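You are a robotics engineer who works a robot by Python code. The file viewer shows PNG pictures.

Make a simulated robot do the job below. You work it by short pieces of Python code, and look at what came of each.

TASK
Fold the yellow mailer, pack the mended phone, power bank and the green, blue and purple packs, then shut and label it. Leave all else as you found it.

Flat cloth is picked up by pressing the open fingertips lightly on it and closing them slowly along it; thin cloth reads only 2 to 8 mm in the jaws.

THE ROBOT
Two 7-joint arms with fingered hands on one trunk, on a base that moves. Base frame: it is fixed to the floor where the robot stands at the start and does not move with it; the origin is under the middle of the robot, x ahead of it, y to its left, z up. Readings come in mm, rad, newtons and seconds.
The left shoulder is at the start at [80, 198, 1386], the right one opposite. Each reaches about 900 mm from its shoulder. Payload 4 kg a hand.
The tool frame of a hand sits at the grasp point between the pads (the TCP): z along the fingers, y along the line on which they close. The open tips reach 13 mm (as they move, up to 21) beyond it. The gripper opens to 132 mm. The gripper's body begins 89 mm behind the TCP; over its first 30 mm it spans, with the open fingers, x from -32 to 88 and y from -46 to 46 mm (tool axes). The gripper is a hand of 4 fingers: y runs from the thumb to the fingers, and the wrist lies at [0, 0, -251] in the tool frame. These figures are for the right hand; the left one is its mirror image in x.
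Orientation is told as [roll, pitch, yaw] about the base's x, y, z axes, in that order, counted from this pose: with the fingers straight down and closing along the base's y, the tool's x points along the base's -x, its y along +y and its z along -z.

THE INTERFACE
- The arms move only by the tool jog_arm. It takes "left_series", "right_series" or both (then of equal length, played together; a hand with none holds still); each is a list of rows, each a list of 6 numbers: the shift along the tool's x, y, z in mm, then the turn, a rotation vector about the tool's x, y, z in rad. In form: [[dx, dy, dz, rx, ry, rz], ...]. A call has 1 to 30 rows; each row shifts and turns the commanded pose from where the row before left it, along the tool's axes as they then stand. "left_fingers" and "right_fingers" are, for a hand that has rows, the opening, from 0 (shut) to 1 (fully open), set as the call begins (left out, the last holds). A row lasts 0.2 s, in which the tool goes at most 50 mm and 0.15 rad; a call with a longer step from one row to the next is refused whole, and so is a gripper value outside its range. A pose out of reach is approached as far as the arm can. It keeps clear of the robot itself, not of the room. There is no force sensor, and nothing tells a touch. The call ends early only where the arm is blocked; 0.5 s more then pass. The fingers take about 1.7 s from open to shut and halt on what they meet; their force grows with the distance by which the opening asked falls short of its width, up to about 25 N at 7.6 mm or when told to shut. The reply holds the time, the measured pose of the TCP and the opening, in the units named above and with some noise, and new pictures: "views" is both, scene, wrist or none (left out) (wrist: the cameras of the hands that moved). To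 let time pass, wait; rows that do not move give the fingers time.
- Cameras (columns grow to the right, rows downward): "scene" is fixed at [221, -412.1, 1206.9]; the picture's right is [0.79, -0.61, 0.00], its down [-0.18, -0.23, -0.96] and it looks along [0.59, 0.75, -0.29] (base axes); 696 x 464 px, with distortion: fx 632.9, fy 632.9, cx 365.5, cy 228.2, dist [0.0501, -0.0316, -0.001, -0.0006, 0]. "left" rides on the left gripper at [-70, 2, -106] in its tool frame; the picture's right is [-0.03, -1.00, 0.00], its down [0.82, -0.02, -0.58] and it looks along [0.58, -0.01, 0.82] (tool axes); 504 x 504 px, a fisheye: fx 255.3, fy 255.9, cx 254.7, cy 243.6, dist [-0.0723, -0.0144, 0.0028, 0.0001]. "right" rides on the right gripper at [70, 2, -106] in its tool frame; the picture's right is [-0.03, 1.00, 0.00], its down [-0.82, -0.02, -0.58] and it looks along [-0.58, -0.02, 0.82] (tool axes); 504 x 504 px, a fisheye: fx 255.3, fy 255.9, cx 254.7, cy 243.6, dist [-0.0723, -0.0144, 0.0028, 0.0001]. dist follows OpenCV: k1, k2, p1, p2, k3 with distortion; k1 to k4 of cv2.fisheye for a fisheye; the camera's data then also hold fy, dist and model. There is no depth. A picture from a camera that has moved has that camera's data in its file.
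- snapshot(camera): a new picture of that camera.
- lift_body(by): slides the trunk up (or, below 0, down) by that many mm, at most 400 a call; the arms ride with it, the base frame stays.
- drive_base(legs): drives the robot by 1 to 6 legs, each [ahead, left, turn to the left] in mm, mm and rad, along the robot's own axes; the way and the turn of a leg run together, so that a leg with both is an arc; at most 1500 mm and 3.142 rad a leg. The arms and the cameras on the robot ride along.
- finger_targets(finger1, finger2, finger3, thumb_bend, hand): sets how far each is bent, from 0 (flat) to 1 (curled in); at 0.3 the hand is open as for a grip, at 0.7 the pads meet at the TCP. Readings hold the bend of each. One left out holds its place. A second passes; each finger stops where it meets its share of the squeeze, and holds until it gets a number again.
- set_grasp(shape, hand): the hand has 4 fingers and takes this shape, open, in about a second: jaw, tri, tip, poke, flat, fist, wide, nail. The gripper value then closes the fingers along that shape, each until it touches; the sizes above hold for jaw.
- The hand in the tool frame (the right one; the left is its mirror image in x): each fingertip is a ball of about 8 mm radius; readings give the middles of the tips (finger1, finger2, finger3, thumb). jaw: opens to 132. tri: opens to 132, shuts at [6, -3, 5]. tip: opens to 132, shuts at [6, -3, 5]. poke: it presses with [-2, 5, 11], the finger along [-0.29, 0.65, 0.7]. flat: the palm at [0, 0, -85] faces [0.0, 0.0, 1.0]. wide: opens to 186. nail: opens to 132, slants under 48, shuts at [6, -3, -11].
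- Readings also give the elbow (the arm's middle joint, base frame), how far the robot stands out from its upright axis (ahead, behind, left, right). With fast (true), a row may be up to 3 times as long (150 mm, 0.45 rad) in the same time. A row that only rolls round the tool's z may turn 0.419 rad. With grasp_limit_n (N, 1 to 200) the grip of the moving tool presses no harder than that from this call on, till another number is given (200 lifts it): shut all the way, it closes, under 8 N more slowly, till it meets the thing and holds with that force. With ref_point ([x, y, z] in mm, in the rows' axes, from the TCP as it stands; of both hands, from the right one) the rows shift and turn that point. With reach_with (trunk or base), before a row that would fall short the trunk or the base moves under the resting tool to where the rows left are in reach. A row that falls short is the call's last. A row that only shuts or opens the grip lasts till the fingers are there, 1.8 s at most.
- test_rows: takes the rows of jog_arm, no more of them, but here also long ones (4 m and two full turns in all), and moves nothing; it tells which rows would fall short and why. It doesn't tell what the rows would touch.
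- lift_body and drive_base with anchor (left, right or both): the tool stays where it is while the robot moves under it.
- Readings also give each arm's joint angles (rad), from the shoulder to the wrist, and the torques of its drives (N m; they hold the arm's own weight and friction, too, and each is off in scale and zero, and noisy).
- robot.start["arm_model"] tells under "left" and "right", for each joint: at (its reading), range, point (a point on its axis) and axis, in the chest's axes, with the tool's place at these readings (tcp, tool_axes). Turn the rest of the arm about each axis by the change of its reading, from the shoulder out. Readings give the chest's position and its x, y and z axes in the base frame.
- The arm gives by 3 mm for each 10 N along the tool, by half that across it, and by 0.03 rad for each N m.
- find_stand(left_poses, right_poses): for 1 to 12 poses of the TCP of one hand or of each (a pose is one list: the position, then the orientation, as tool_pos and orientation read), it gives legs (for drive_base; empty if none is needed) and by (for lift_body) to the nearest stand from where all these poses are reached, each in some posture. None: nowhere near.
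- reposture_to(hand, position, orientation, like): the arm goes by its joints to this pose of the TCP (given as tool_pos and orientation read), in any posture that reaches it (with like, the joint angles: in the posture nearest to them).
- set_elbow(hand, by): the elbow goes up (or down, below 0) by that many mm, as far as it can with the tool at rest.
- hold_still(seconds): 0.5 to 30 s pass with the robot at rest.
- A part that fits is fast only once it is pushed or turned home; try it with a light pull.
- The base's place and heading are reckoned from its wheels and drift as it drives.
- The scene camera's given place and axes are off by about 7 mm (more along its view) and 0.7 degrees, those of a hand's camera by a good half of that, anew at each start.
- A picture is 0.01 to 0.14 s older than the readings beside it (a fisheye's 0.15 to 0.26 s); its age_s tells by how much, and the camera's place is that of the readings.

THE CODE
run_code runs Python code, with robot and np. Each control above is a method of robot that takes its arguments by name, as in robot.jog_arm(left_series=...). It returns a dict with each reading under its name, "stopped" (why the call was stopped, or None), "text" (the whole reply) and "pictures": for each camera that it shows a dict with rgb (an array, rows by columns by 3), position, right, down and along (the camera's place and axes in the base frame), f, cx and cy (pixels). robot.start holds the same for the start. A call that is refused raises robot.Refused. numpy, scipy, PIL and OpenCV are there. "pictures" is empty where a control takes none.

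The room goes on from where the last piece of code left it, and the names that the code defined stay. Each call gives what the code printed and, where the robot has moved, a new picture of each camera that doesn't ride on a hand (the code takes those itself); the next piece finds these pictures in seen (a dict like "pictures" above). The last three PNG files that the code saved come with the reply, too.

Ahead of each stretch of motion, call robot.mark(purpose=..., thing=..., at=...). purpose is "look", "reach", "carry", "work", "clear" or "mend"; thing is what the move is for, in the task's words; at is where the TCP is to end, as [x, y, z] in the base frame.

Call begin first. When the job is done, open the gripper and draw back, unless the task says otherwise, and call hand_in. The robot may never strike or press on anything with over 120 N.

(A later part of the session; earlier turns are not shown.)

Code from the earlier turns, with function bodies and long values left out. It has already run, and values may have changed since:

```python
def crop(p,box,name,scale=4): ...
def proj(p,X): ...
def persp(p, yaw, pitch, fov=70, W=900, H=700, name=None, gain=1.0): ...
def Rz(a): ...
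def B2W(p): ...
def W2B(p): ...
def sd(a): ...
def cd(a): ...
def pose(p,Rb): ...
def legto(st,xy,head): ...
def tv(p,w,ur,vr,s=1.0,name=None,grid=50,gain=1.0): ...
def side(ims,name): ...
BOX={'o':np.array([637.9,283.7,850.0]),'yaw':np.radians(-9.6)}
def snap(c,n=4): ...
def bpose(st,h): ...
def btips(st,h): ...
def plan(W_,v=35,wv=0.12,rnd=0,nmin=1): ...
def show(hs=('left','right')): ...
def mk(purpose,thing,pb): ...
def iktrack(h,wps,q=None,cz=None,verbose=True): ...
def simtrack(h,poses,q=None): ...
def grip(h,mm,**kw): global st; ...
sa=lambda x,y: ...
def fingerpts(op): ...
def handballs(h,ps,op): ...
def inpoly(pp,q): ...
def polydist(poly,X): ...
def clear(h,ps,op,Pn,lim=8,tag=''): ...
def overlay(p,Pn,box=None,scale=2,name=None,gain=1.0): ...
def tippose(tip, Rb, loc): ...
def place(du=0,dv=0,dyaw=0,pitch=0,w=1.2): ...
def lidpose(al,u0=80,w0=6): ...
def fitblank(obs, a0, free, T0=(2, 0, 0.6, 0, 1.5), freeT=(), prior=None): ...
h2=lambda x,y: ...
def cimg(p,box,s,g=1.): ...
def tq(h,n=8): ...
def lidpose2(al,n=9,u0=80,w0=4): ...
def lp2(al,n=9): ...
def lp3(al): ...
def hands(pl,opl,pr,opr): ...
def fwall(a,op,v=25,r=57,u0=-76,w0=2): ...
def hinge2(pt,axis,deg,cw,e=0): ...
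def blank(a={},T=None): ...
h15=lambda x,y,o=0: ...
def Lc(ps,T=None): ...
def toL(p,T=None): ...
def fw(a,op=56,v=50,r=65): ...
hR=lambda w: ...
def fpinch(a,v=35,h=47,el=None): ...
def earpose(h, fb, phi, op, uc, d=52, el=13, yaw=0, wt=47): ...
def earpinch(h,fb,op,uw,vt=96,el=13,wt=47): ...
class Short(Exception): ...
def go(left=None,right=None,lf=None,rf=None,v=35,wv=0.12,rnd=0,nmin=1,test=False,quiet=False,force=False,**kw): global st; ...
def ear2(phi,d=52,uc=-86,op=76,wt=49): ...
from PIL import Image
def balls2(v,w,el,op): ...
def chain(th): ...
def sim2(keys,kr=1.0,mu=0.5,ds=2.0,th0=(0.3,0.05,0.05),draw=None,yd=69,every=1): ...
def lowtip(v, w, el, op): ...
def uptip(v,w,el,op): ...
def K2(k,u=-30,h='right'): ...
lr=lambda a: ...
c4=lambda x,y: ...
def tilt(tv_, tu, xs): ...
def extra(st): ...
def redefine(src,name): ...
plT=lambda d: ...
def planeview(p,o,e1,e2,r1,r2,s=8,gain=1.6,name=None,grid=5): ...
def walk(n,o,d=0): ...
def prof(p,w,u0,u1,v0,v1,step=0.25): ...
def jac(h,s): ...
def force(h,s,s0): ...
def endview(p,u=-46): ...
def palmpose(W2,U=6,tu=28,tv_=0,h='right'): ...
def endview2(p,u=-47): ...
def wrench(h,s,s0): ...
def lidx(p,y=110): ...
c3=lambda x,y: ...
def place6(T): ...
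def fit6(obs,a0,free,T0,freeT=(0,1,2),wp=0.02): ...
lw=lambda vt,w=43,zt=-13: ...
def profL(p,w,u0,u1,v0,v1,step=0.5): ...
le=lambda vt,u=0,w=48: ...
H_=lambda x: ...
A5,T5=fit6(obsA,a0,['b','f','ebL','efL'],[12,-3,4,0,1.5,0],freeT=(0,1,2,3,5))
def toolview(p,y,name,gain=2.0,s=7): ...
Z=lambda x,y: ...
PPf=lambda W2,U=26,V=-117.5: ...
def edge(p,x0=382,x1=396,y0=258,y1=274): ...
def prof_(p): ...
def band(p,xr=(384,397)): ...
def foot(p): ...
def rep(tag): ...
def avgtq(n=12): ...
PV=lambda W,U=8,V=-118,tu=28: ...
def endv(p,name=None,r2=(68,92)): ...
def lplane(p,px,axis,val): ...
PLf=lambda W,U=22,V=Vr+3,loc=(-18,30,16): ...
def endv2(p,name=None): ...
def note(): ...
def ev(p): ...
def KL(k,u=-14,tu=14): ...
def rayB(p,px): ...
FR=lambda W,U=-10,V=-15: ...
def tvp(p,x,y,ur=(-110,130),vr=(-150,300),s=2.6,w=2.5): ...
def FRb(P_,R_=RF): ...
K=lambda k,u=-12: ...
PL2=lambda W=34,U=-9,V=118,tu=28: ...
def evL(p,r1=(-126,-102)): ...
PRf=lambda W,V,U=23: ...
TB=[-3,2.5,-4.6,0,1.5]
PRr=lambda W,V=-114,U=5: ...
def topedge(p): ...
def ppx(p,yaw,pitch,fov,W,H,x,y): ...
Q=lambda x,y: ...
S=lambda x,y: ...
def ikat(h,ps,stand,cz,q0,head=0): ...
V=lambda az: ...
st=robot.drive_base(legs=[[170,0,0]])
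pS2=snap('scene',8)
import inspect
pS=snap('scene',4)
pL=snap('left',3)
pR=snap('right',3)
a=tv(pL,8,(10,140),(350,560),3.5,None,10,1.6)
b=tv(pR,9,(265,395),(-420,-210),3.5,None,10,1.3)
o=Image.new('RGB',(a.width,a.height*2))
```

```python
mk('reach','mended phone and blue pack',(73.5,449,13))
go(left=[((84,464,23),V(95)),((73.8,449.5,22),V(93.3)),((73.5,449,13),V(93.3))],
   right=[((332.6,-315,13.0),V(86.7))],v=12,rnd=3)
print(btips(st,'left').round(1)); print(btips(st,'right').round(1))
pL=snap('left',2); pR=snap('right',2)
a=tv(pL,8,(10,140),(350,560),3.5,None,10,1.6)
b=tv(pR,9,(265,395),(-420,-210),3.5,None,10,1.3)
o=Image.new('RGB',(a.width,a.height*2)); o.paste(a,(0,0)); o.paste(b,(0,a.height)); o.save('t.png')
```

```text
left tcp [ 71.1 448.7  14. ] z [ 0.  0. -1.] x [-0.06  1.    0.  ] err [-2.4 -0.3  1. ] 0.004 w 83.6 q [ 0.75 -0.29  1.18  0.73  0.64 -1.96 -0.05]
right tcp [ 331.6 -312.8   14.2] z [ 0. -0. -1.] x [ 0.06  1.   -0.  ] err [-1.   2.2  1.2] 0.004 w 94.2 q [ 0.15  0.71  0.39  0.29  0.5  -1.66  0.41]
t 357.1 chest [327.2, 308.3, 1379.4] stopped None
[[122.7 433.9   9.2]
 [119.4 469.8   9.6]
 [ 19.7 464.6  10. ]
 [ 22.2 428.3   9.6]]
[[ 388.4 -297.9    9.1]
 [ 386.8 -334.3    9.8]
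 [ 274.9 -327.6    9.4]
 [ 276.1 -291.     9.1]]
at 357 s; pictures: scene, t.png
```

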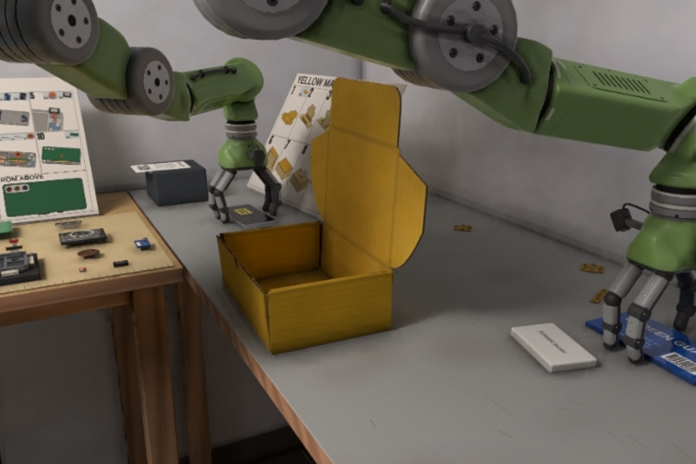

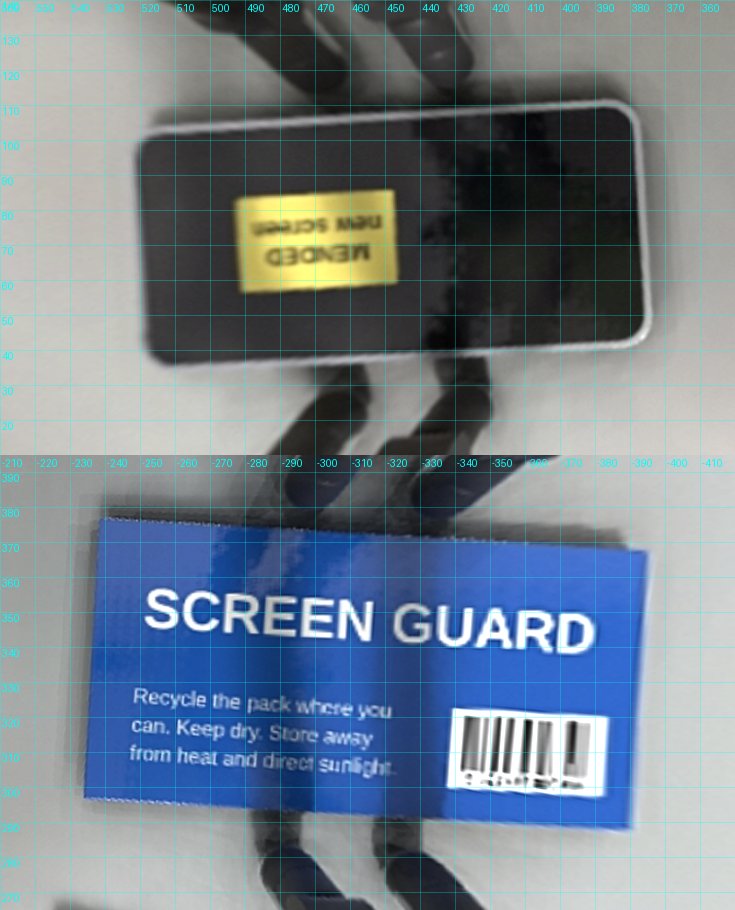

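```python
go(left=[((74.5,449,11.5),V(93.3))],right=[((333,-315,11.7),V(86.7))],lf=0,rf=0,nmin=6,grasp_limit_n=12)
print(btips(st,'left').round(1)); print(btips(st,'right').round(1))
print(st['text'])
```

```text
left tcp [ 70.4 448.8  13.9] z [ 0.  0. -1.] x [-0.06  1.    0.  ] err [-4.1 -0.2  2.4] 0.004 w 64.6 q [ 0.75 -0.28  1.17  0.72  0.64 -1.96 -0.05]
right tcp [ 333.  -313.9   19.5] z [ 0. -0. -1.] x [ 0.06  1.   -0.  ] err [0.  1.1 7.8] 0.007 w 61.7 q [ 0.15  0.73  0.37  0.28  0.5  -1.66  0.41]
t 359.8 chest [324.5, 307.8, 1379.2] stopped None
[[111.  433.5   8.6]
 [109.3 469.7   9.6]
 [ 27.9 464.3   8.5]
 [ 30.9 429.1   8.9]]
[[ 371.3 -298.1   14.3]
 [ 370.  -334.8   14.3]
 [ 289.6 -329.1   13.8]
 [ 295.5 -293.7   14.9]]
time: 359.8
left_tool_pos: [782.2, 714.5, 863.9]
left_orientation: [0.002, 0.003, -1.68]
left_gripper_width: 64.6
left_shape: jaw
left_bend: [0.51, 0.51, 0.5, 0.5]
left_fingertips: [[-17.7, 39.6, 5.3], [18.6, 40.0, 4.4], [17.9, -41.6, 5.4], [-17.4, -40.6, 4.9]]
left_joint angles: [0.75, -0.284, 1.169, 0.724, 0.641, -1.962, -0.049]
left_joint torques: [0.48, 9.75, 11.03, 4.67, 0.14, 0.52, -0.06]
left_elbow: [525.1, 548.3, 1140.5]
right_tool_pos: [913.9, -81.3, 869.5]
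right_orientation: [0.005, -0.002, -1.8]
right_gripper_width: 61.7
right_shape: jaw
right_bend: [0.52, 0.52, 0.5, 0.51]
right_fingertips: [[18.1, 37.2, 5.3], [-18.6, 38.2, 5.4], [-17.9, -42.4, 5.5], [17.8, -38.7, 4.4]]
right_joint angles: [0.148, 0.733, 0.372, 0.284, 0.497, -1.655, 0.405]
right_joint torques: [-0.91, 15.42, 6.67, 4.52, -0.04, 0.06, 0.1]
right_elbow: [631.3, 11.7, 1210.2]
left joints allow a turn about the tool's z of: [3.142, -3.142]
right joints allow a turn about the tool's z of: [2.618, -3.316]
trunk travel left (down, up): [-789.0, 51.0]
robot x, y, heading: [324.9, 307.8, -0.176]
stands out: [718.0, 275.0, 533.0, 339.0]
chest position: [324.5, 307.8, 1379.2]
chest axes: [[0.9852, -0.1714, -0.0003], [0.1714, 0.9852, -0.0002], [0.0003, 0.0002, 1.0]]
at 360 s; pictures: scene
```

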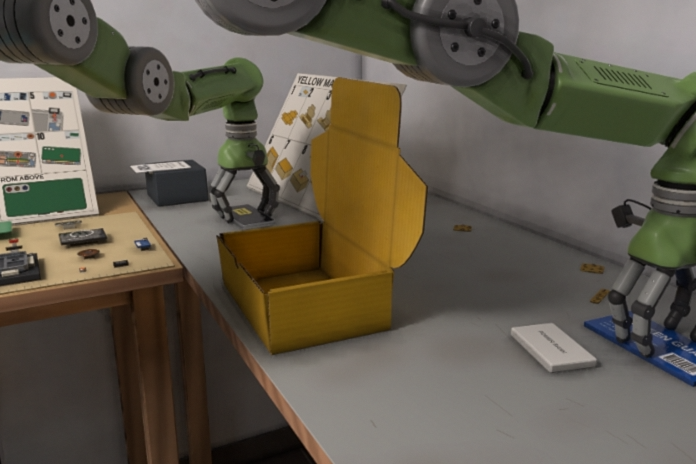

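```python
pS=snap('scene',6); pL=snap('left',2); pR=snap('right',3)
crop(pS,(556,250,696,400),'s.png',6)
side([Image.fromarray(pL['rgb']).resize((756,756)),Image.fromarray(pR['rgb']).resize((756,756))],'h.png')
b=tv(pR,6,(265,395),(-420,-210),4,'t.png',10,1.3)
```

```text
at 360 s; pictures: s.png, h.png, t.png
```

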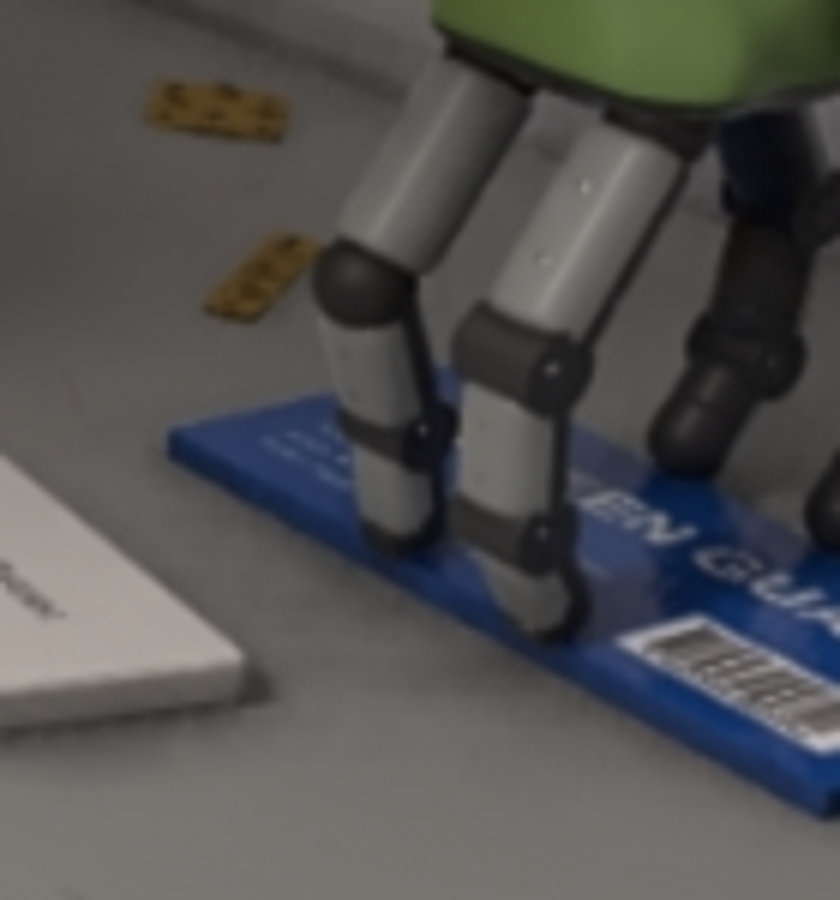

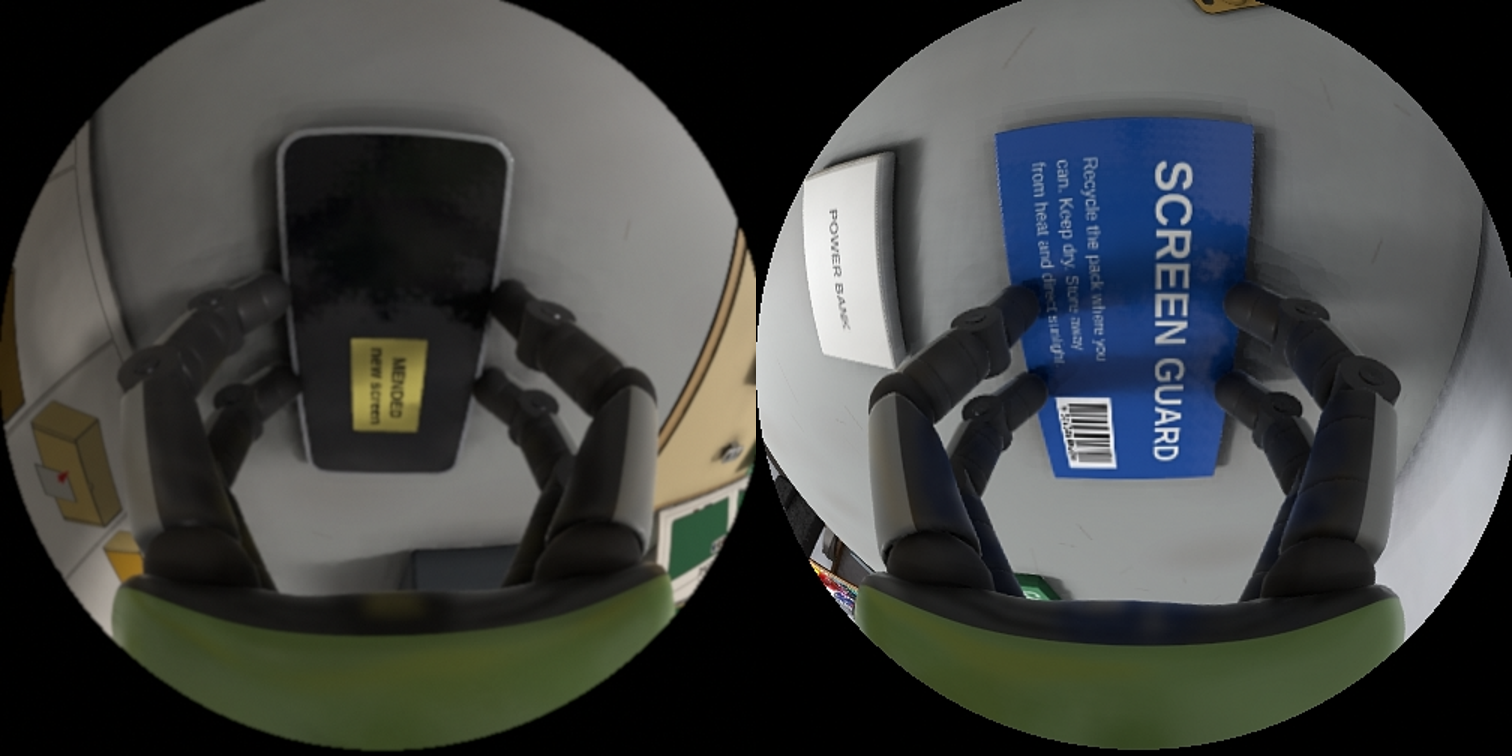

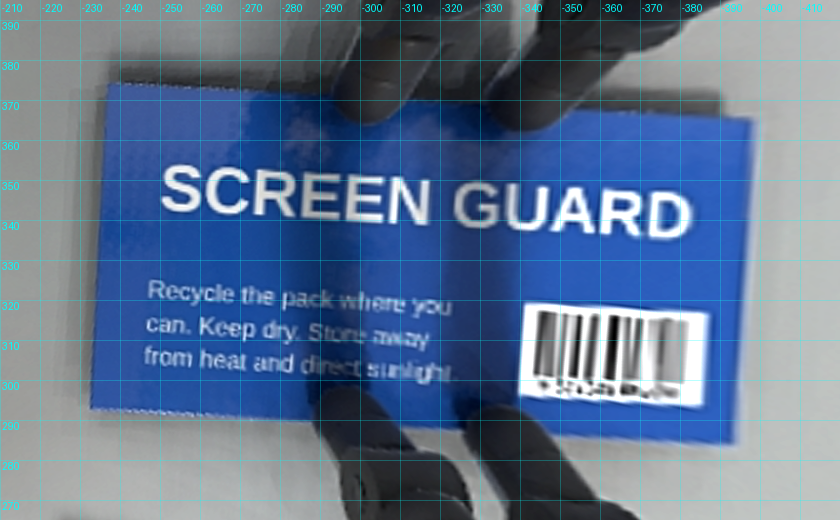

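```python
mk('mend','blue pack',(329.5,-315,12))
go(right=[((331,-316,22),V(86.8))],rf=92,nmin=3,quiet=True)
go(right=[((330,-316.5,9.5),V(86.8))],v=6)
print(btips(st,'right').round(1))
pR=snap('right',2)
b=tv(pR,6,(265,395),(-420,-210),4,'t.png',10,1.3)
```

```text
right tcp [ 328.8 -314.7   13.6] z [ 0. -0. -1.] x [ 0.06  1.   -0.  ] err [-1.2  1.8  4.1] 0.007 w 93.1 q [ 0.15  0.71  0.39  0.29  0.5  -1.66  0.4 ]
t 362.0 chest [327.3, 308.2, 1380.3] stopped None
[[ 384.6 -301.     9.1]
 [ 381.  -336.1    9.3]
 [ 272.5 -329.     8.1]
 [ 276.2 -293.4    8.3]]
at 362 s; pictures: scene, t.png
```

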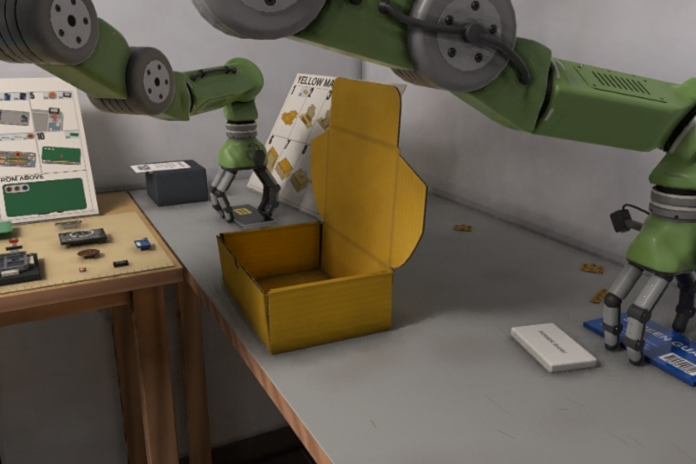

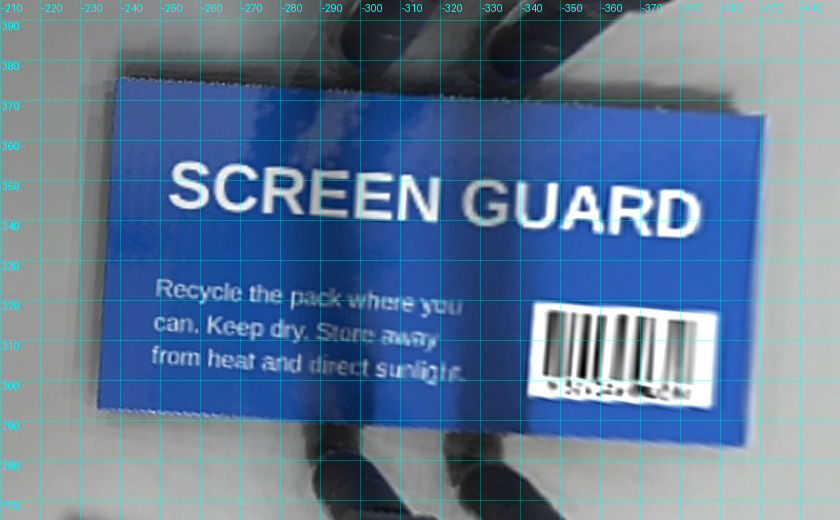

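```python
grip('right',0,grasp_limit_n=5)
show(['right']); print(btips(st,'right').round(1))
pR=snap('right',2)
b=tv(pR,6,(265,395),(-420,-210),4,'t.png',10,1.3)
```

```text
right width 78.0 None
right tcp [ 328.8 -315.2   13.7] z [ 0. -0. -1.] x [ 0.06  1.   -0.  ] err [-1.2  1.3  4.2] 0.008 w 78.0 q [ 0.15  0.7   0.39  0.29  0.5  -1.66  0.4 ]
t 363.4 chest [327.1, 307.8, 1380.2] stopped None
[[ 374.5 -300.     9.1]
 [ 372.2 -336.8    9.6]
 [ 279.4 -330.5    8.3]
 [ 282.5 -294.     8.4]]
at 363 s; pictures: scene, t.png
```

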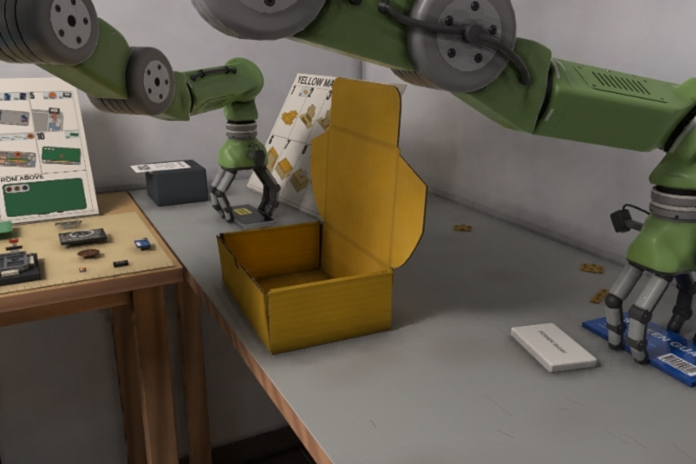

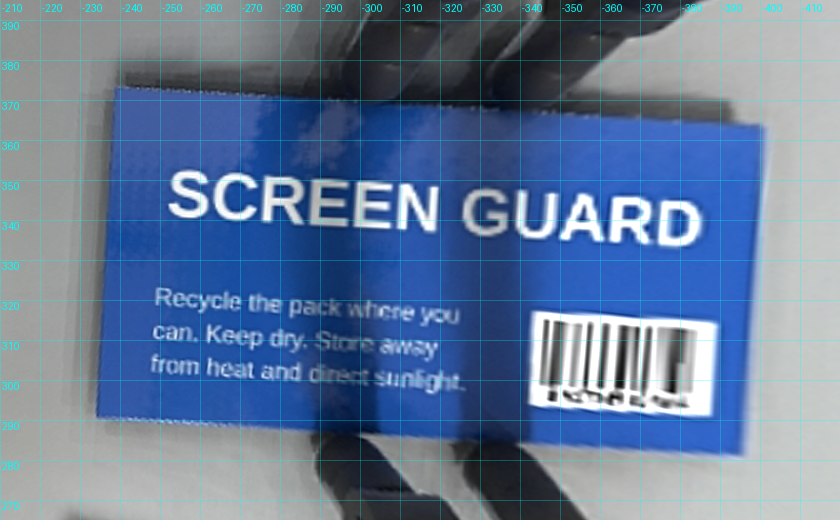

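```python
pL0=snap('left',1); pR0=pR
mk('carry','blue pack and mended phone',(329,-316,38))
go(left=[((72,449,38),V(93.3))],right=[((329,-316,38),V(86.8))],v=7)
pS=snap('scene',4); pL=snap('left',2); pR=snap('right',2)
side([Image.fromarray(p['rgb']) for p in (pL0,pL,pR0,pR)],'h.png')
Image.fromarray(pS['rgb']).crop((150,120,696,420)).resize((1365,750),Image.LANCZOS).save('s.png')
```

```text
left tcp [ 69.3 449.   39.1] z [ 0.  0. -1.] x [-0.06  1.    0.  ] err [-2.7  0.   1.1] 0.002 w 64.5 q [ 0.76 -0.33  1.25  0.74  0.68 -2.04 -0.01]
right tcp [ 328.  -314.3   39.2] z [ 0. -0. -1.] x [ 0.06  1.   -0.  ] err [-1.   1.7  1.2] 0.005 w 34.5 q [ 0.15  0.62  0.55  0.3   0.55 -1.76  0.45]
t 365.2 chest [327.2, 308.8, 1379.0] stopped None
at 366 s; pictures: scene, s.png
```

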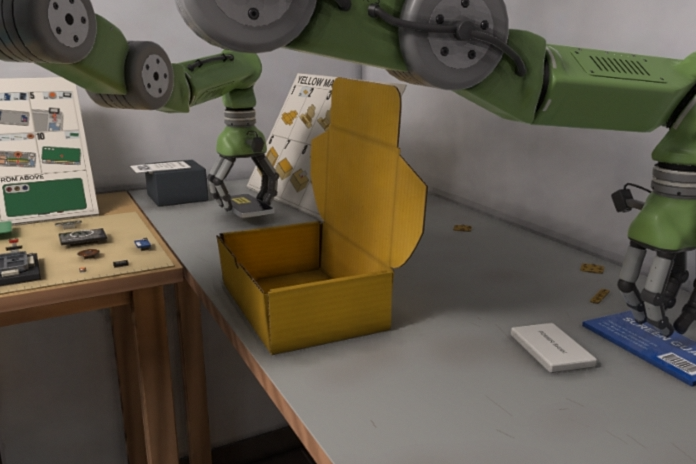

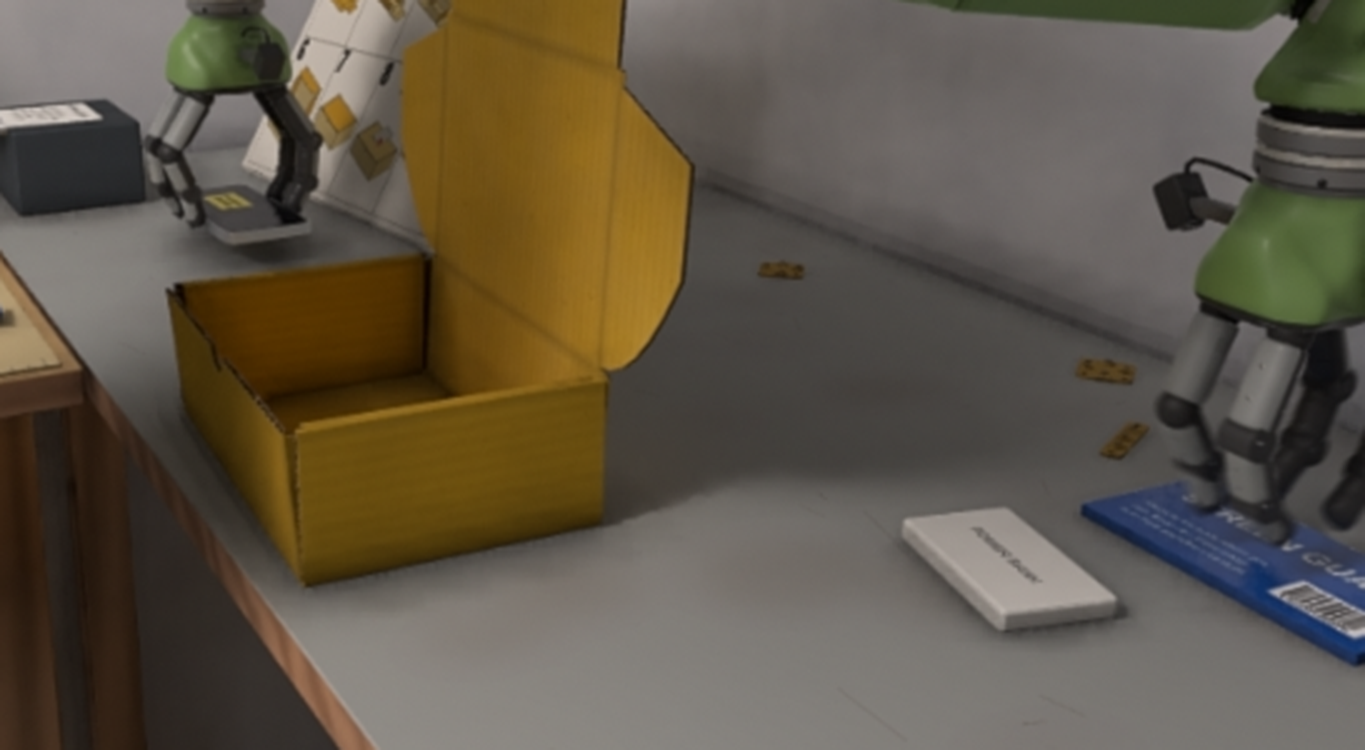

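```python
for op in (50,64,78,88,100): print(op,np.round(fingerpts(op),1).tolist())
print(A5,TB)
pS=snap('scene',6); pL=snap('left',2); pR=snap('right',2)
wl=bpose(st,'left')[0][2]
a=tv(pL,wl-13.9+8.5,(10,140),(350,560),3.5,None,10,1.6)
b=tv(pR,6,(265,395),(-420,-210),3.5,None,10,1.3)
o=Image.new('RGB',(a.width,a.height*2)); o.paste(a,(0,0)); o.paste(b,(0,a.height)); o.save('t.png')
Pn0=blank(A5,place6([-3,-1,-4.6,0,1.3,0]))
overlay(pS,{k:Pn0[k] for k in ('base','f','b','lid','tuck','wL','wR','sL','sR','iL','iR')},(200,60,440,370),3.4,'s.png',1.4)
```

```text
50 [[33.0, -95.0], [50.3, -50.0], [41.4, -20.4], [33.0, 5.0]]
64 [[33.0, -95.0], [53.1, -51.0], [46.6, -21.1], [40.0, 5.0]]
78 [[33.0, -95.0], [53.7, -51.2], [50.8, -21.5], [47.0, 5.0]]
88 [[33.0, -95.0], [54.1, -51.4], [53.8, -21.7], [52.0, 5.0]]
100 [[33.0, -95.0], [54.6, -51.5], [57.4, -22.1], [58.0, 5.0]]
{'b': np.float64(87.00774617248028), 'f': np.float64(90.41860166461002), 'cw': 4, 'ebR': 90, 'efR': 90, 'lid': 0, 'sR': 90, 'iR': 180, 'ebL': np.float64(82.19565962597305), 'efL': np.float64(78.32073996011336)} [-3, 2.5, -4.6, 0, 1.5]
at 366 s; pictures: t.png, s.png
```

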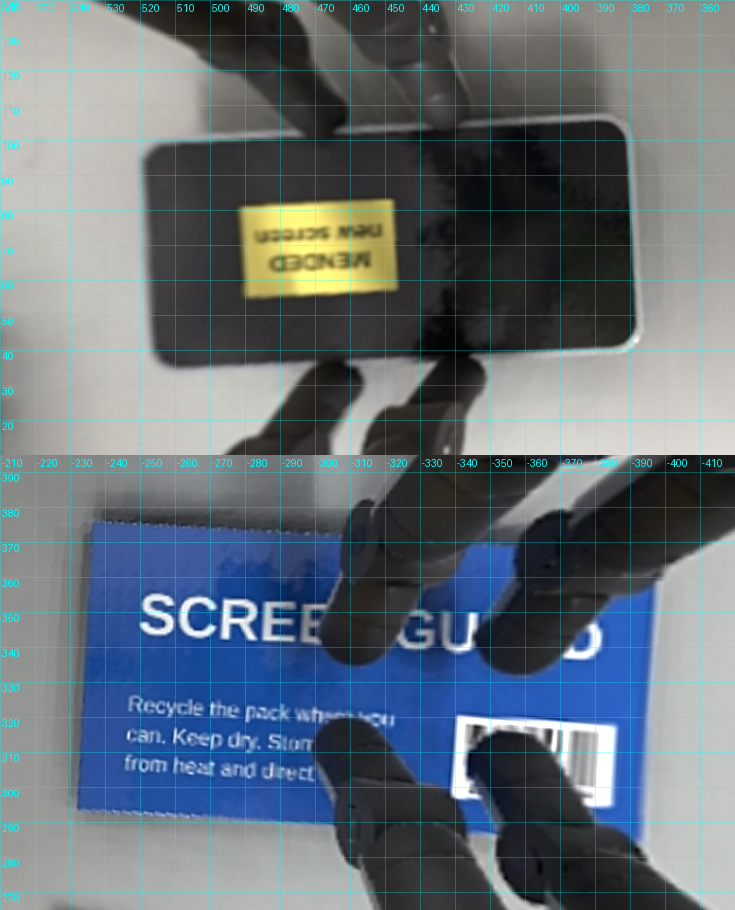

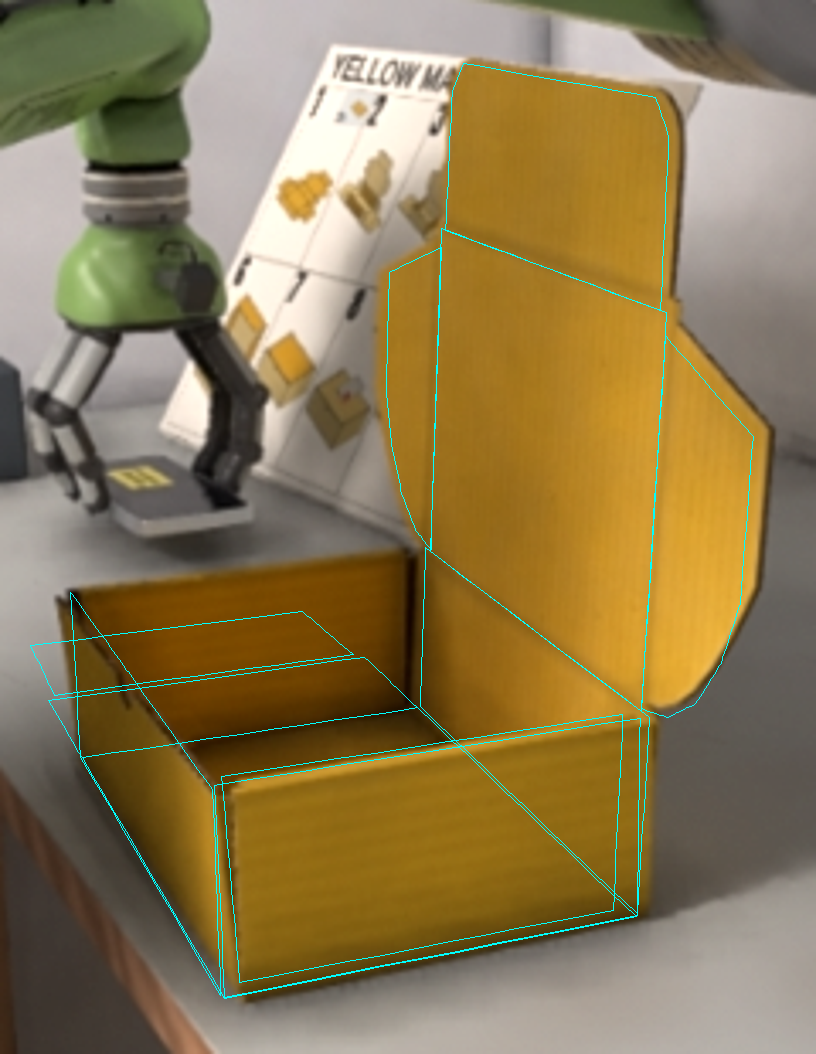

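```python
A_=Image.fromarray(pL0['rgb']).crop((130,60,400,340)).resize((675,700),Image.BICUBIC); B_=Image.fromarray(pL['rgb']).crop((130,60,400,340)).resize((675,700),Image.BICUBIC)
side([A_,B_],'h.png')
def stick(p):
    r=p['rgb'].astype(int); m=(r[...,0]>110)&(r[...,1]>100)&(r[...,2]<0.72*r[...,1]); m[:, :200]=0; m[:,310:]=0; m[:200]=0; m[310:]=0
    ys,xs=np.nonzero(m); return len(xs),xs.mean().round(2),ys.mean().round(2),np.percentile(xs,[1,99]),np.percentile(ys,[1,99])
print(stick(pL0)); print(stick(pL))
print(st['left_fingertips'],st['left_gripper_width'])
```

```text
(2247, np.float64(257.57), np.float64(256.85), array([235., 281.]), array([227., 285.]))
(1850, np.float64(257.44), np.float64(259.21), array([235., 281.]), array([227., 285.]))
[[-17.7, 39.6, 5.3], [17.8, 40.4, 5.3], [17.9, -41.6, 5.4], [-17.4, -40.6, 4.9]] 64.5
at 366 s; pictures: h.png
```

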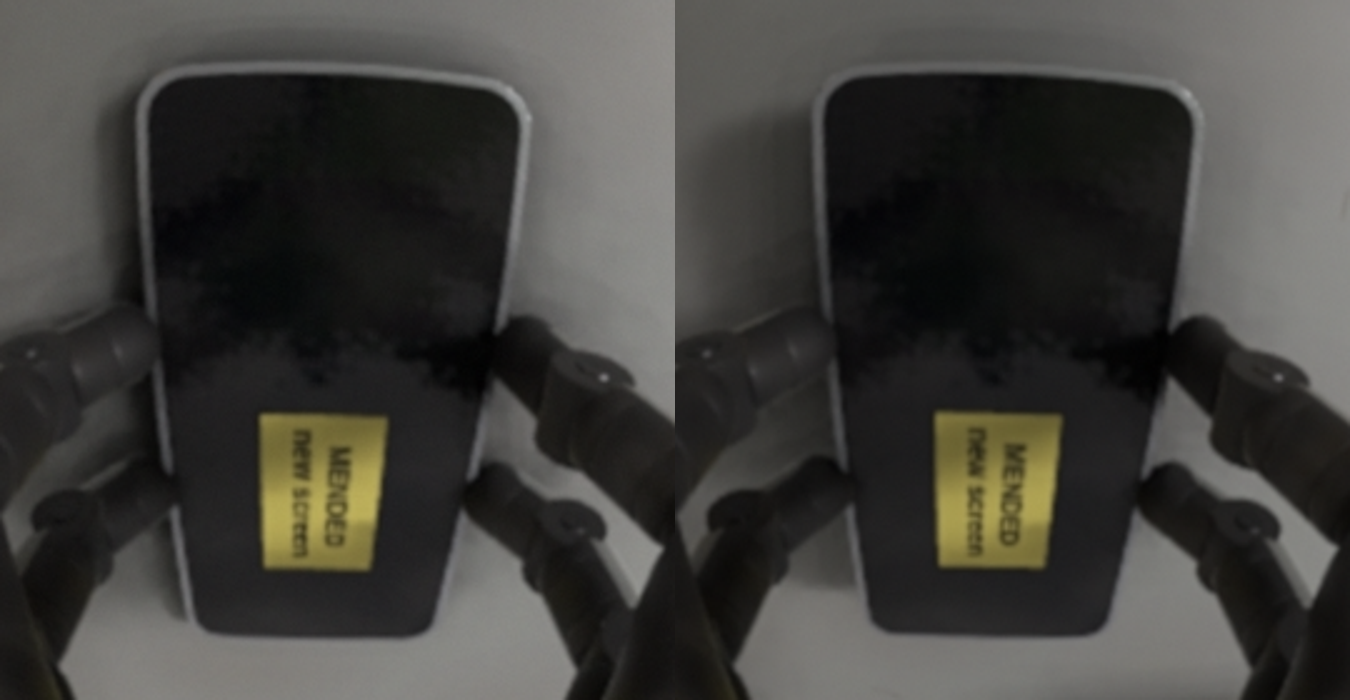

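```python
A6=dict(A5); A6.update(b=89.5,f=86,sL=90,iL=180,ebL=90,efL=90)
Pn=blank(A6,place6([1,-1,-4.6,0,1.3,0]))
Lw=[((66,440,70),V(92)),((20,260,120),V(88)),((-8,120,122),V(86)),((-4,0,112),V(85.4))]
ps=go(left=Lw,v=30,rnd=25,test=True)
simtrack('left',ps['left'][::3])
for p,R in ps['left'][6::2]:
    clear('left',(W2B(p),Rz(-BOX['yaw'])@R),65,Pn,lim=14)
def blueps(c,az,w=13,d=52): return (np.r_[np.array(c,float)+d*np.array([cd(az),sd(az)]),w],V(az))
path=[blueps((329,-316),86.8),blueps((322,-400),92),blueps((290,-435),98),blueps((120,-440),110),blueps((0,-445),145),blueps((-84,-450),180)]
q=iktrack('right',path)
q=iktrack('right',[((-136,-450,7),V(180)),((-130,-440,60),V(170)),((-80,-300,120),V(125)),((-45,-150,125),V(95)),((-10,0,125),V(86)),((2,52,120),V(86)),((2,52,22),V(86))],q)
```

```text
18 rows left hand would fall short: row 8, 9, 10, 11, 12, 13, 14, 15, 16, 17 (row 8: the arm would meet the robot's body; short by 6.0 mm and 0.0 rad; another posture of the arm reaches the last pose; with reach_with the robot looks for a place from which the rows are in reach)
[ 72. 449.  38.] [ 0.76 -0.31  1.24  0.73  0.68 -2.04 -0.01] 0.0 knee [  41.  161. -160.] elb [ 155.  269. -231.]
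[ 56. 401.  81.] [ 0.69 -0.57  1.47  0.86  0.77 -2.19  0.11] 0.0 knee [   8.  138. -141.] elb [ 127.  236. -218.]
[ 36. 321. 103.] [ 0.53 -0.92  1.61  1.1   0.81 -2.25  0.28] 0.0 knee [ -37.  129. -101.] elb [  79.  197. -207.]
[ 16. 240. 120.] [ 0.29 -1.15  1.6   1.39  0.86 -2.33  0.54] 0.0 knee [-68. 153. -68.] elb [  33.  183. -203.]
[ -1. 156. 121.] [-0.05 -1.15  1.44  1.6   0.93 -2.43  0.93] 0.0 knee [-75. 204. -68.] elb [   8.  200. -219.]
[ -6.  71. 118.] [-0.4  -1.13  1.5   1.5   0.9  -2.38  1.23] 0.0 knee [-61. 256. -71.] elb [  25.  220. -214.]
[ -4.   0. 112.] [-0.63 -0.98  1.54  1.3   0.88 -2.36  1.44] 0.0 knee [-34. 279. -93.] elb [  62.  209. -216.]
 left [ 36. 321. 103.] 
 left [ 22. 268. 117.] 
 left [ 10. 212. 121.] 
 left [ -1. 156. 121.] 
 left [ -7.  99. 120.] 
 left [ -5.  43. 116.] 
 left [ -4.   0. 112.] 
right [ 332. -264.   13.] [ 0.06  0.69  0.41  0.28  0.5  -1.66  0.49] 0.0 0.0 elbow [  39. -245.  356.] wrist [ 332. -264.  264.]
right [ 320. -348.   13.] [ 0.21  0.69  0.39  0.31  0.5  -1.67  0.25] 0.0 0.0 elbow [  33. -285.  354.] wrist [ 320. -348.  264.]
right [ 283. -384.   13.] [ 0.29  0.46  0.58  0.44  0.56 -1.79  0.12] 0.0 0.0 elbow [  -5. -296.  326.] wrist [ 283. -384.  264.]
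right [ 102. -391.   13.] [ 0.45 -0.36  0.97  1.11  0.73 -2.13 -0.07] 0.0 0.0 elbow [-173. -256.  255.] wrist [ 102. -391.  264.]
right [ -43. -415.   13.] [ 0.77 -0.69  0.89  1.56  0.77 -2.2  -0.97] 0.0 0.0 elbow [-260. -199.  242.] wrist [ -43. -415.  264.]
right [-136. -450.   13.] [ 1.15 -0.69  0.75  1.73  0.8  -2.24 -1.93] 0.0 0.0 elbow [-258. -170.  234.] wrist [-136. -450.  264.]
right [-136 -450    7] [ 1.15 -0.69  0.73  1.72  0.78 -2.21 -1.95] 0.0 0.0 elbow [-258. -169.  233.] wrist [-136. -450.  258.]
right [-130 -440   60] [ 1.11 -0.83  0.97  1.73  0.9  -2.39 -1.61] 0.0 0.0 elbow [-261. -168.  254.] wrist [-130. -440.  311.]
right [ -80 -300  120] [ 0.44 -1.15  1.1   2.01  1.02 -2.55 -0.04] 0.0 0.0 elbow [-347. -171.  291.] wrist [ -80. -300.  371.]
right [ -45 -150  125] [-0.39 -1.15  1.29  1.8   1.   -2.53  1.3 ] 0.0 0.0 elbow [-321. -261.  299.] wrist [ -45. -150.  376.]
right [-10   0 125] [-0.8  -0.75  1.45  1.24  1.   -2.52  1.86] 0.0 0.0 elbow [-219. -212.  301.] wrist [-10.   0. 376.]
right [  2  52 120] [-0.88 -0.53  1.38  1.07  0.97 -2.48  1.91] 0.0 0.0 elbow [-191. -176.  301.] wrist [  2.  52. 371.]
right [ 2 52 22] [-0.88 -0.45  1.09  1.07  0.73 -2.13  1.67] 0.0 0.0 elbow [-196. -182.  265.] wrist [  2.  52. 273.]
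at 366 s; pictures: scene
```

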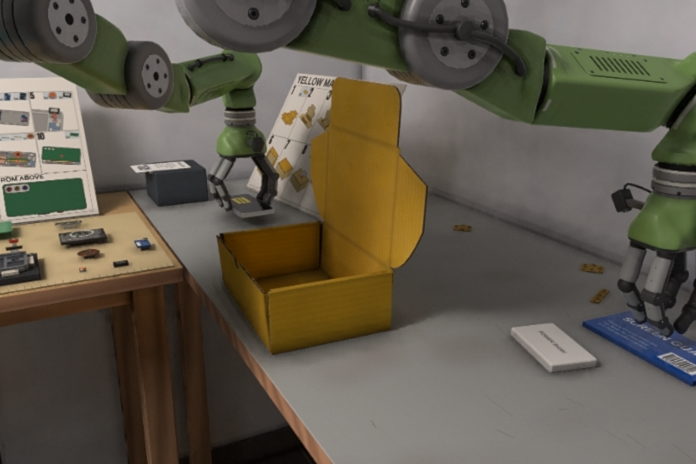

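```python
path=[blueps((329,-316),86.8),blueps((324,-395),90),blueps((290,-432),92),blueps((130,-440),100),blueps((20,-500),140),blueps((-70,-545),178),blueps((-84,-548),180)]
q=iktrack('right',path)
mk('mend','blue pack',(332,-264,13))
go(right=[((332.5,-266,36),V(86.8))],rf=93,nmin=5,quiet=True,grasp_limit_n=200)
pR=snap('right',2)
b=tv(pR,6,(170,395),(-420,-190),3.5,'t.png',10,1.3)
show(['right'])
```

```text
right [ 332. -264.   13.] [ 0.06  0.69  0.41  0.28  0.5  -1.66  0.49] 0.0 0.0 elbow [  39. -245.  356.] wrist [ 332. -264.  264.]
right [ 324. -343.   13.] [ 0.2   0.72  0.36  0.3   0.5  -1.65  0.29] 0.0 0.0 elbow [  37. -283.  357.] wrist [ 324. -343.  264.]
right [ 288. -380.   13.] [ 0.28  0.49  0.57  0.41  0.55 -1.77  0.23] 0.0 0.0 elbow [   0. -295.  331.] wrist [ 288. -380.  264.]
right [ 121. -389.   13.] [ 0.42 -0.31  0.98  1.02  0.72 -2.1   0.11] 0.0 0.0 elbow [-158. -261.  260.] wrist [ 121. -389.  264.]
right [ -20. -467.   13.] [ 0.84 -0.51  0.9   1.37  0.78 -2.2  -0.94] 0.0 0.0 elbow [-223. -237.  241.] wrist [ -20. -467.  264.]
right [-122. -543.   13.] [ 1.22 -0.39  0.76  1.43  0.81 -2.26 -1.95] 0.0 0.0 elbow [-223. -255.  230.] wrist [-122. -543.  264.]
right [-136. -548.   13.] [ 1.27 -0.38  0.75  1.44  0.82 -2.27 -2.03] 0.0 0.0 elbow [-224. -256.  229.] wrist [-136. -548.  264.]
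right tcp [ 331.4 -264.4   37.6] z [ 0. -0. -1.] x [ 0.06  1.   -0.  ] err [-1.1  1.6  1.6] 0.007 w 90.0 q [ 0.07  0.61  0.57  0.29  0.54 -1.75  0.53]
t 367.8 chest [327.2, 308.9, 1379.0] stopped None
at 368 s; pictures: scene, t.png
```

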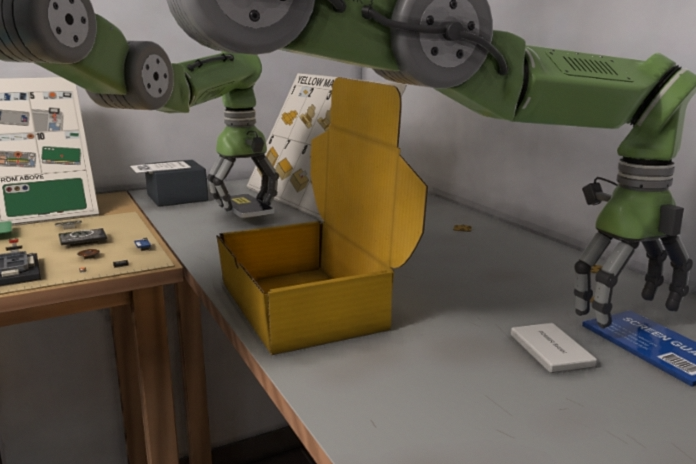

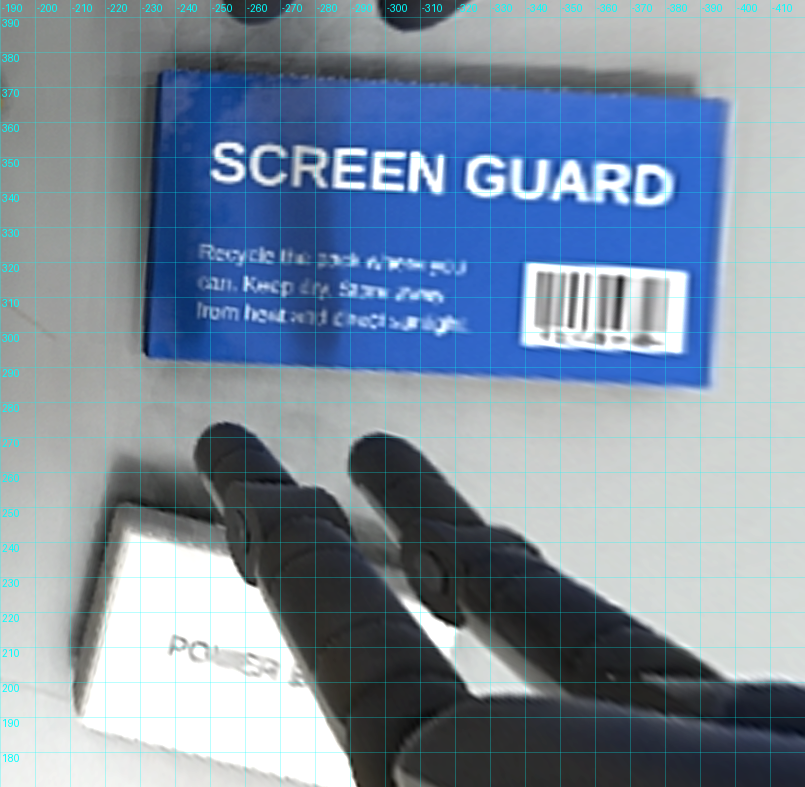

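```python
go(right=[((333,-266,10.5),V(86.8))],v=12,quiet=True)
grip('right',75,grasp_limit_n=4)
print(btips(st,'right').round(1))
def bp(c,az,w=11.3,d=52):
    p,R=blueps(c,az,w,d); return (p+[1,-1.7,0],R)
mk('carry','blue pack',(322,-343,13))
go(right=[bp((329.3,-316.5),86.8),bp((324,-395),90)],v=16)
print(btips(st,'right').round(1))
pR=snap('right',2)
b=tv(pR,6,(230,395),(-500,-270),3.5,'t.png',10,1.3)
```

```text
right width 78.3 None
[[ 379.6 -249.4    9. ]
 [ 377.2 -283.9    9.2]
 [ 282.7 -279.3    8. ]
 [ 284.6 -241.8    8.1]]
right tcp [ 323.2 -343.9   13.5] z [ 0.  0. -1.] x [-0.  1.  0.] err [-1.8  0.8  2.2] 0.006 w 77.9 q [ 0.21  0.69  0.42  0.29  0.51 -1.67  0.29]
t 371.5 chest [326.2, 308.4, 1376.4] stopped None
[[ 368.7 -326.4    9.4]
 [ 369.3 -361.1    9.2]
 [ 274.7 -362.5    7.7]
 [ 274.3 -324.9    8.1]]
at 372 s; pictures: scene, t.png
```

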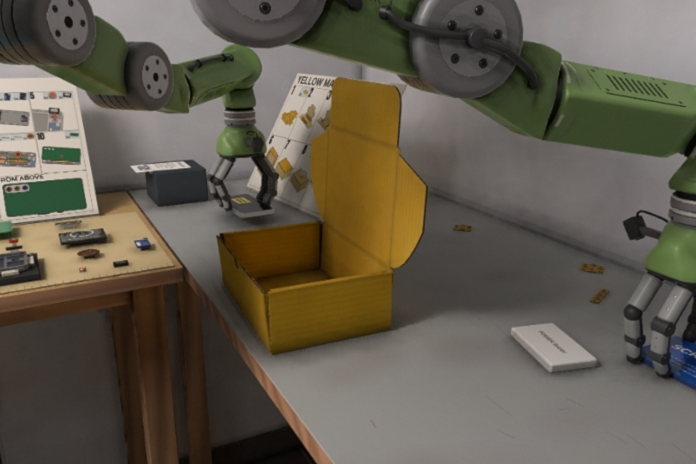

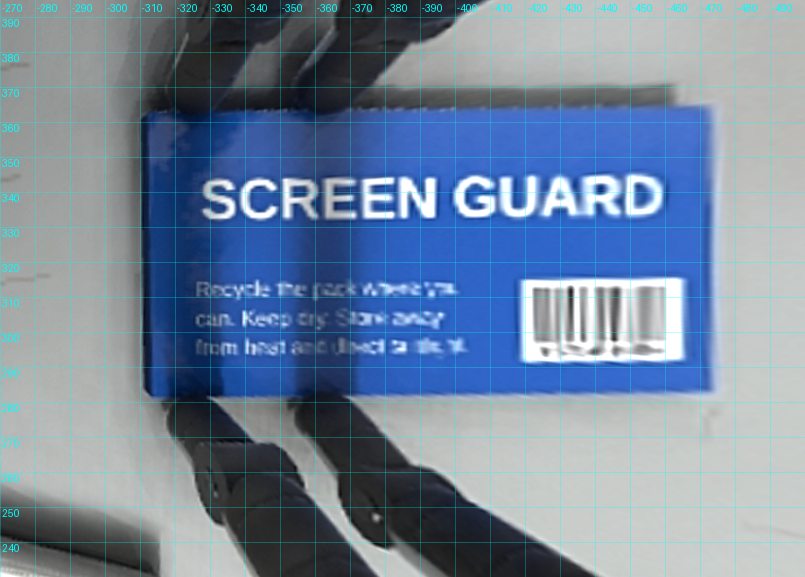

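```python
mk('carry','blue pack',(-95,-535,13))
wp=[bp((295,-430),92,d=50),bp((210,-434),95,d=50),bp((130,-445),104,d=50),bp((75,-475),122,d=50),bp((20,-505),145,d=50),bp((-20,-525),165,d=50),bp((-45,-540),180,d=50)]
go(right=wp,v=24,wv=0.1,rnd=12)
print(btips(st,'right').round(1))
pR=snap('right',3)
b=tv(pR,6,(-190,70),(-640,-440),3.2,None,10,1.3); c=tv(pR,0,(-190,70),(-640,-440),3.2,None,10,1.3); side([b,c],'t.png')
Image.fromarray(pR['rgb']).resize((756,756)).save('h.png')
```

```text
right tcp [ -94.5 -540.6   14.7] z [ 0.01  0.   -1.  ] x [-1.    0.01 -0.01] err [-0.5  1.1  3.4] 0.012 w 76.9 q [ 1.16 -0.48  1.    1.19  0.74 -2.12 -2.  ]
t 376.7 chest [326.5, 309.6, 1383.3] stopped None
[[-112.6 -494.4    9.6]
 [ -76.9 -494.6   10.5]
 [ -77.2 -587.5   10.2]
 [-112.1 -588.     9. ]]
at 377 s; pictures: scene, t.png, h.png
```

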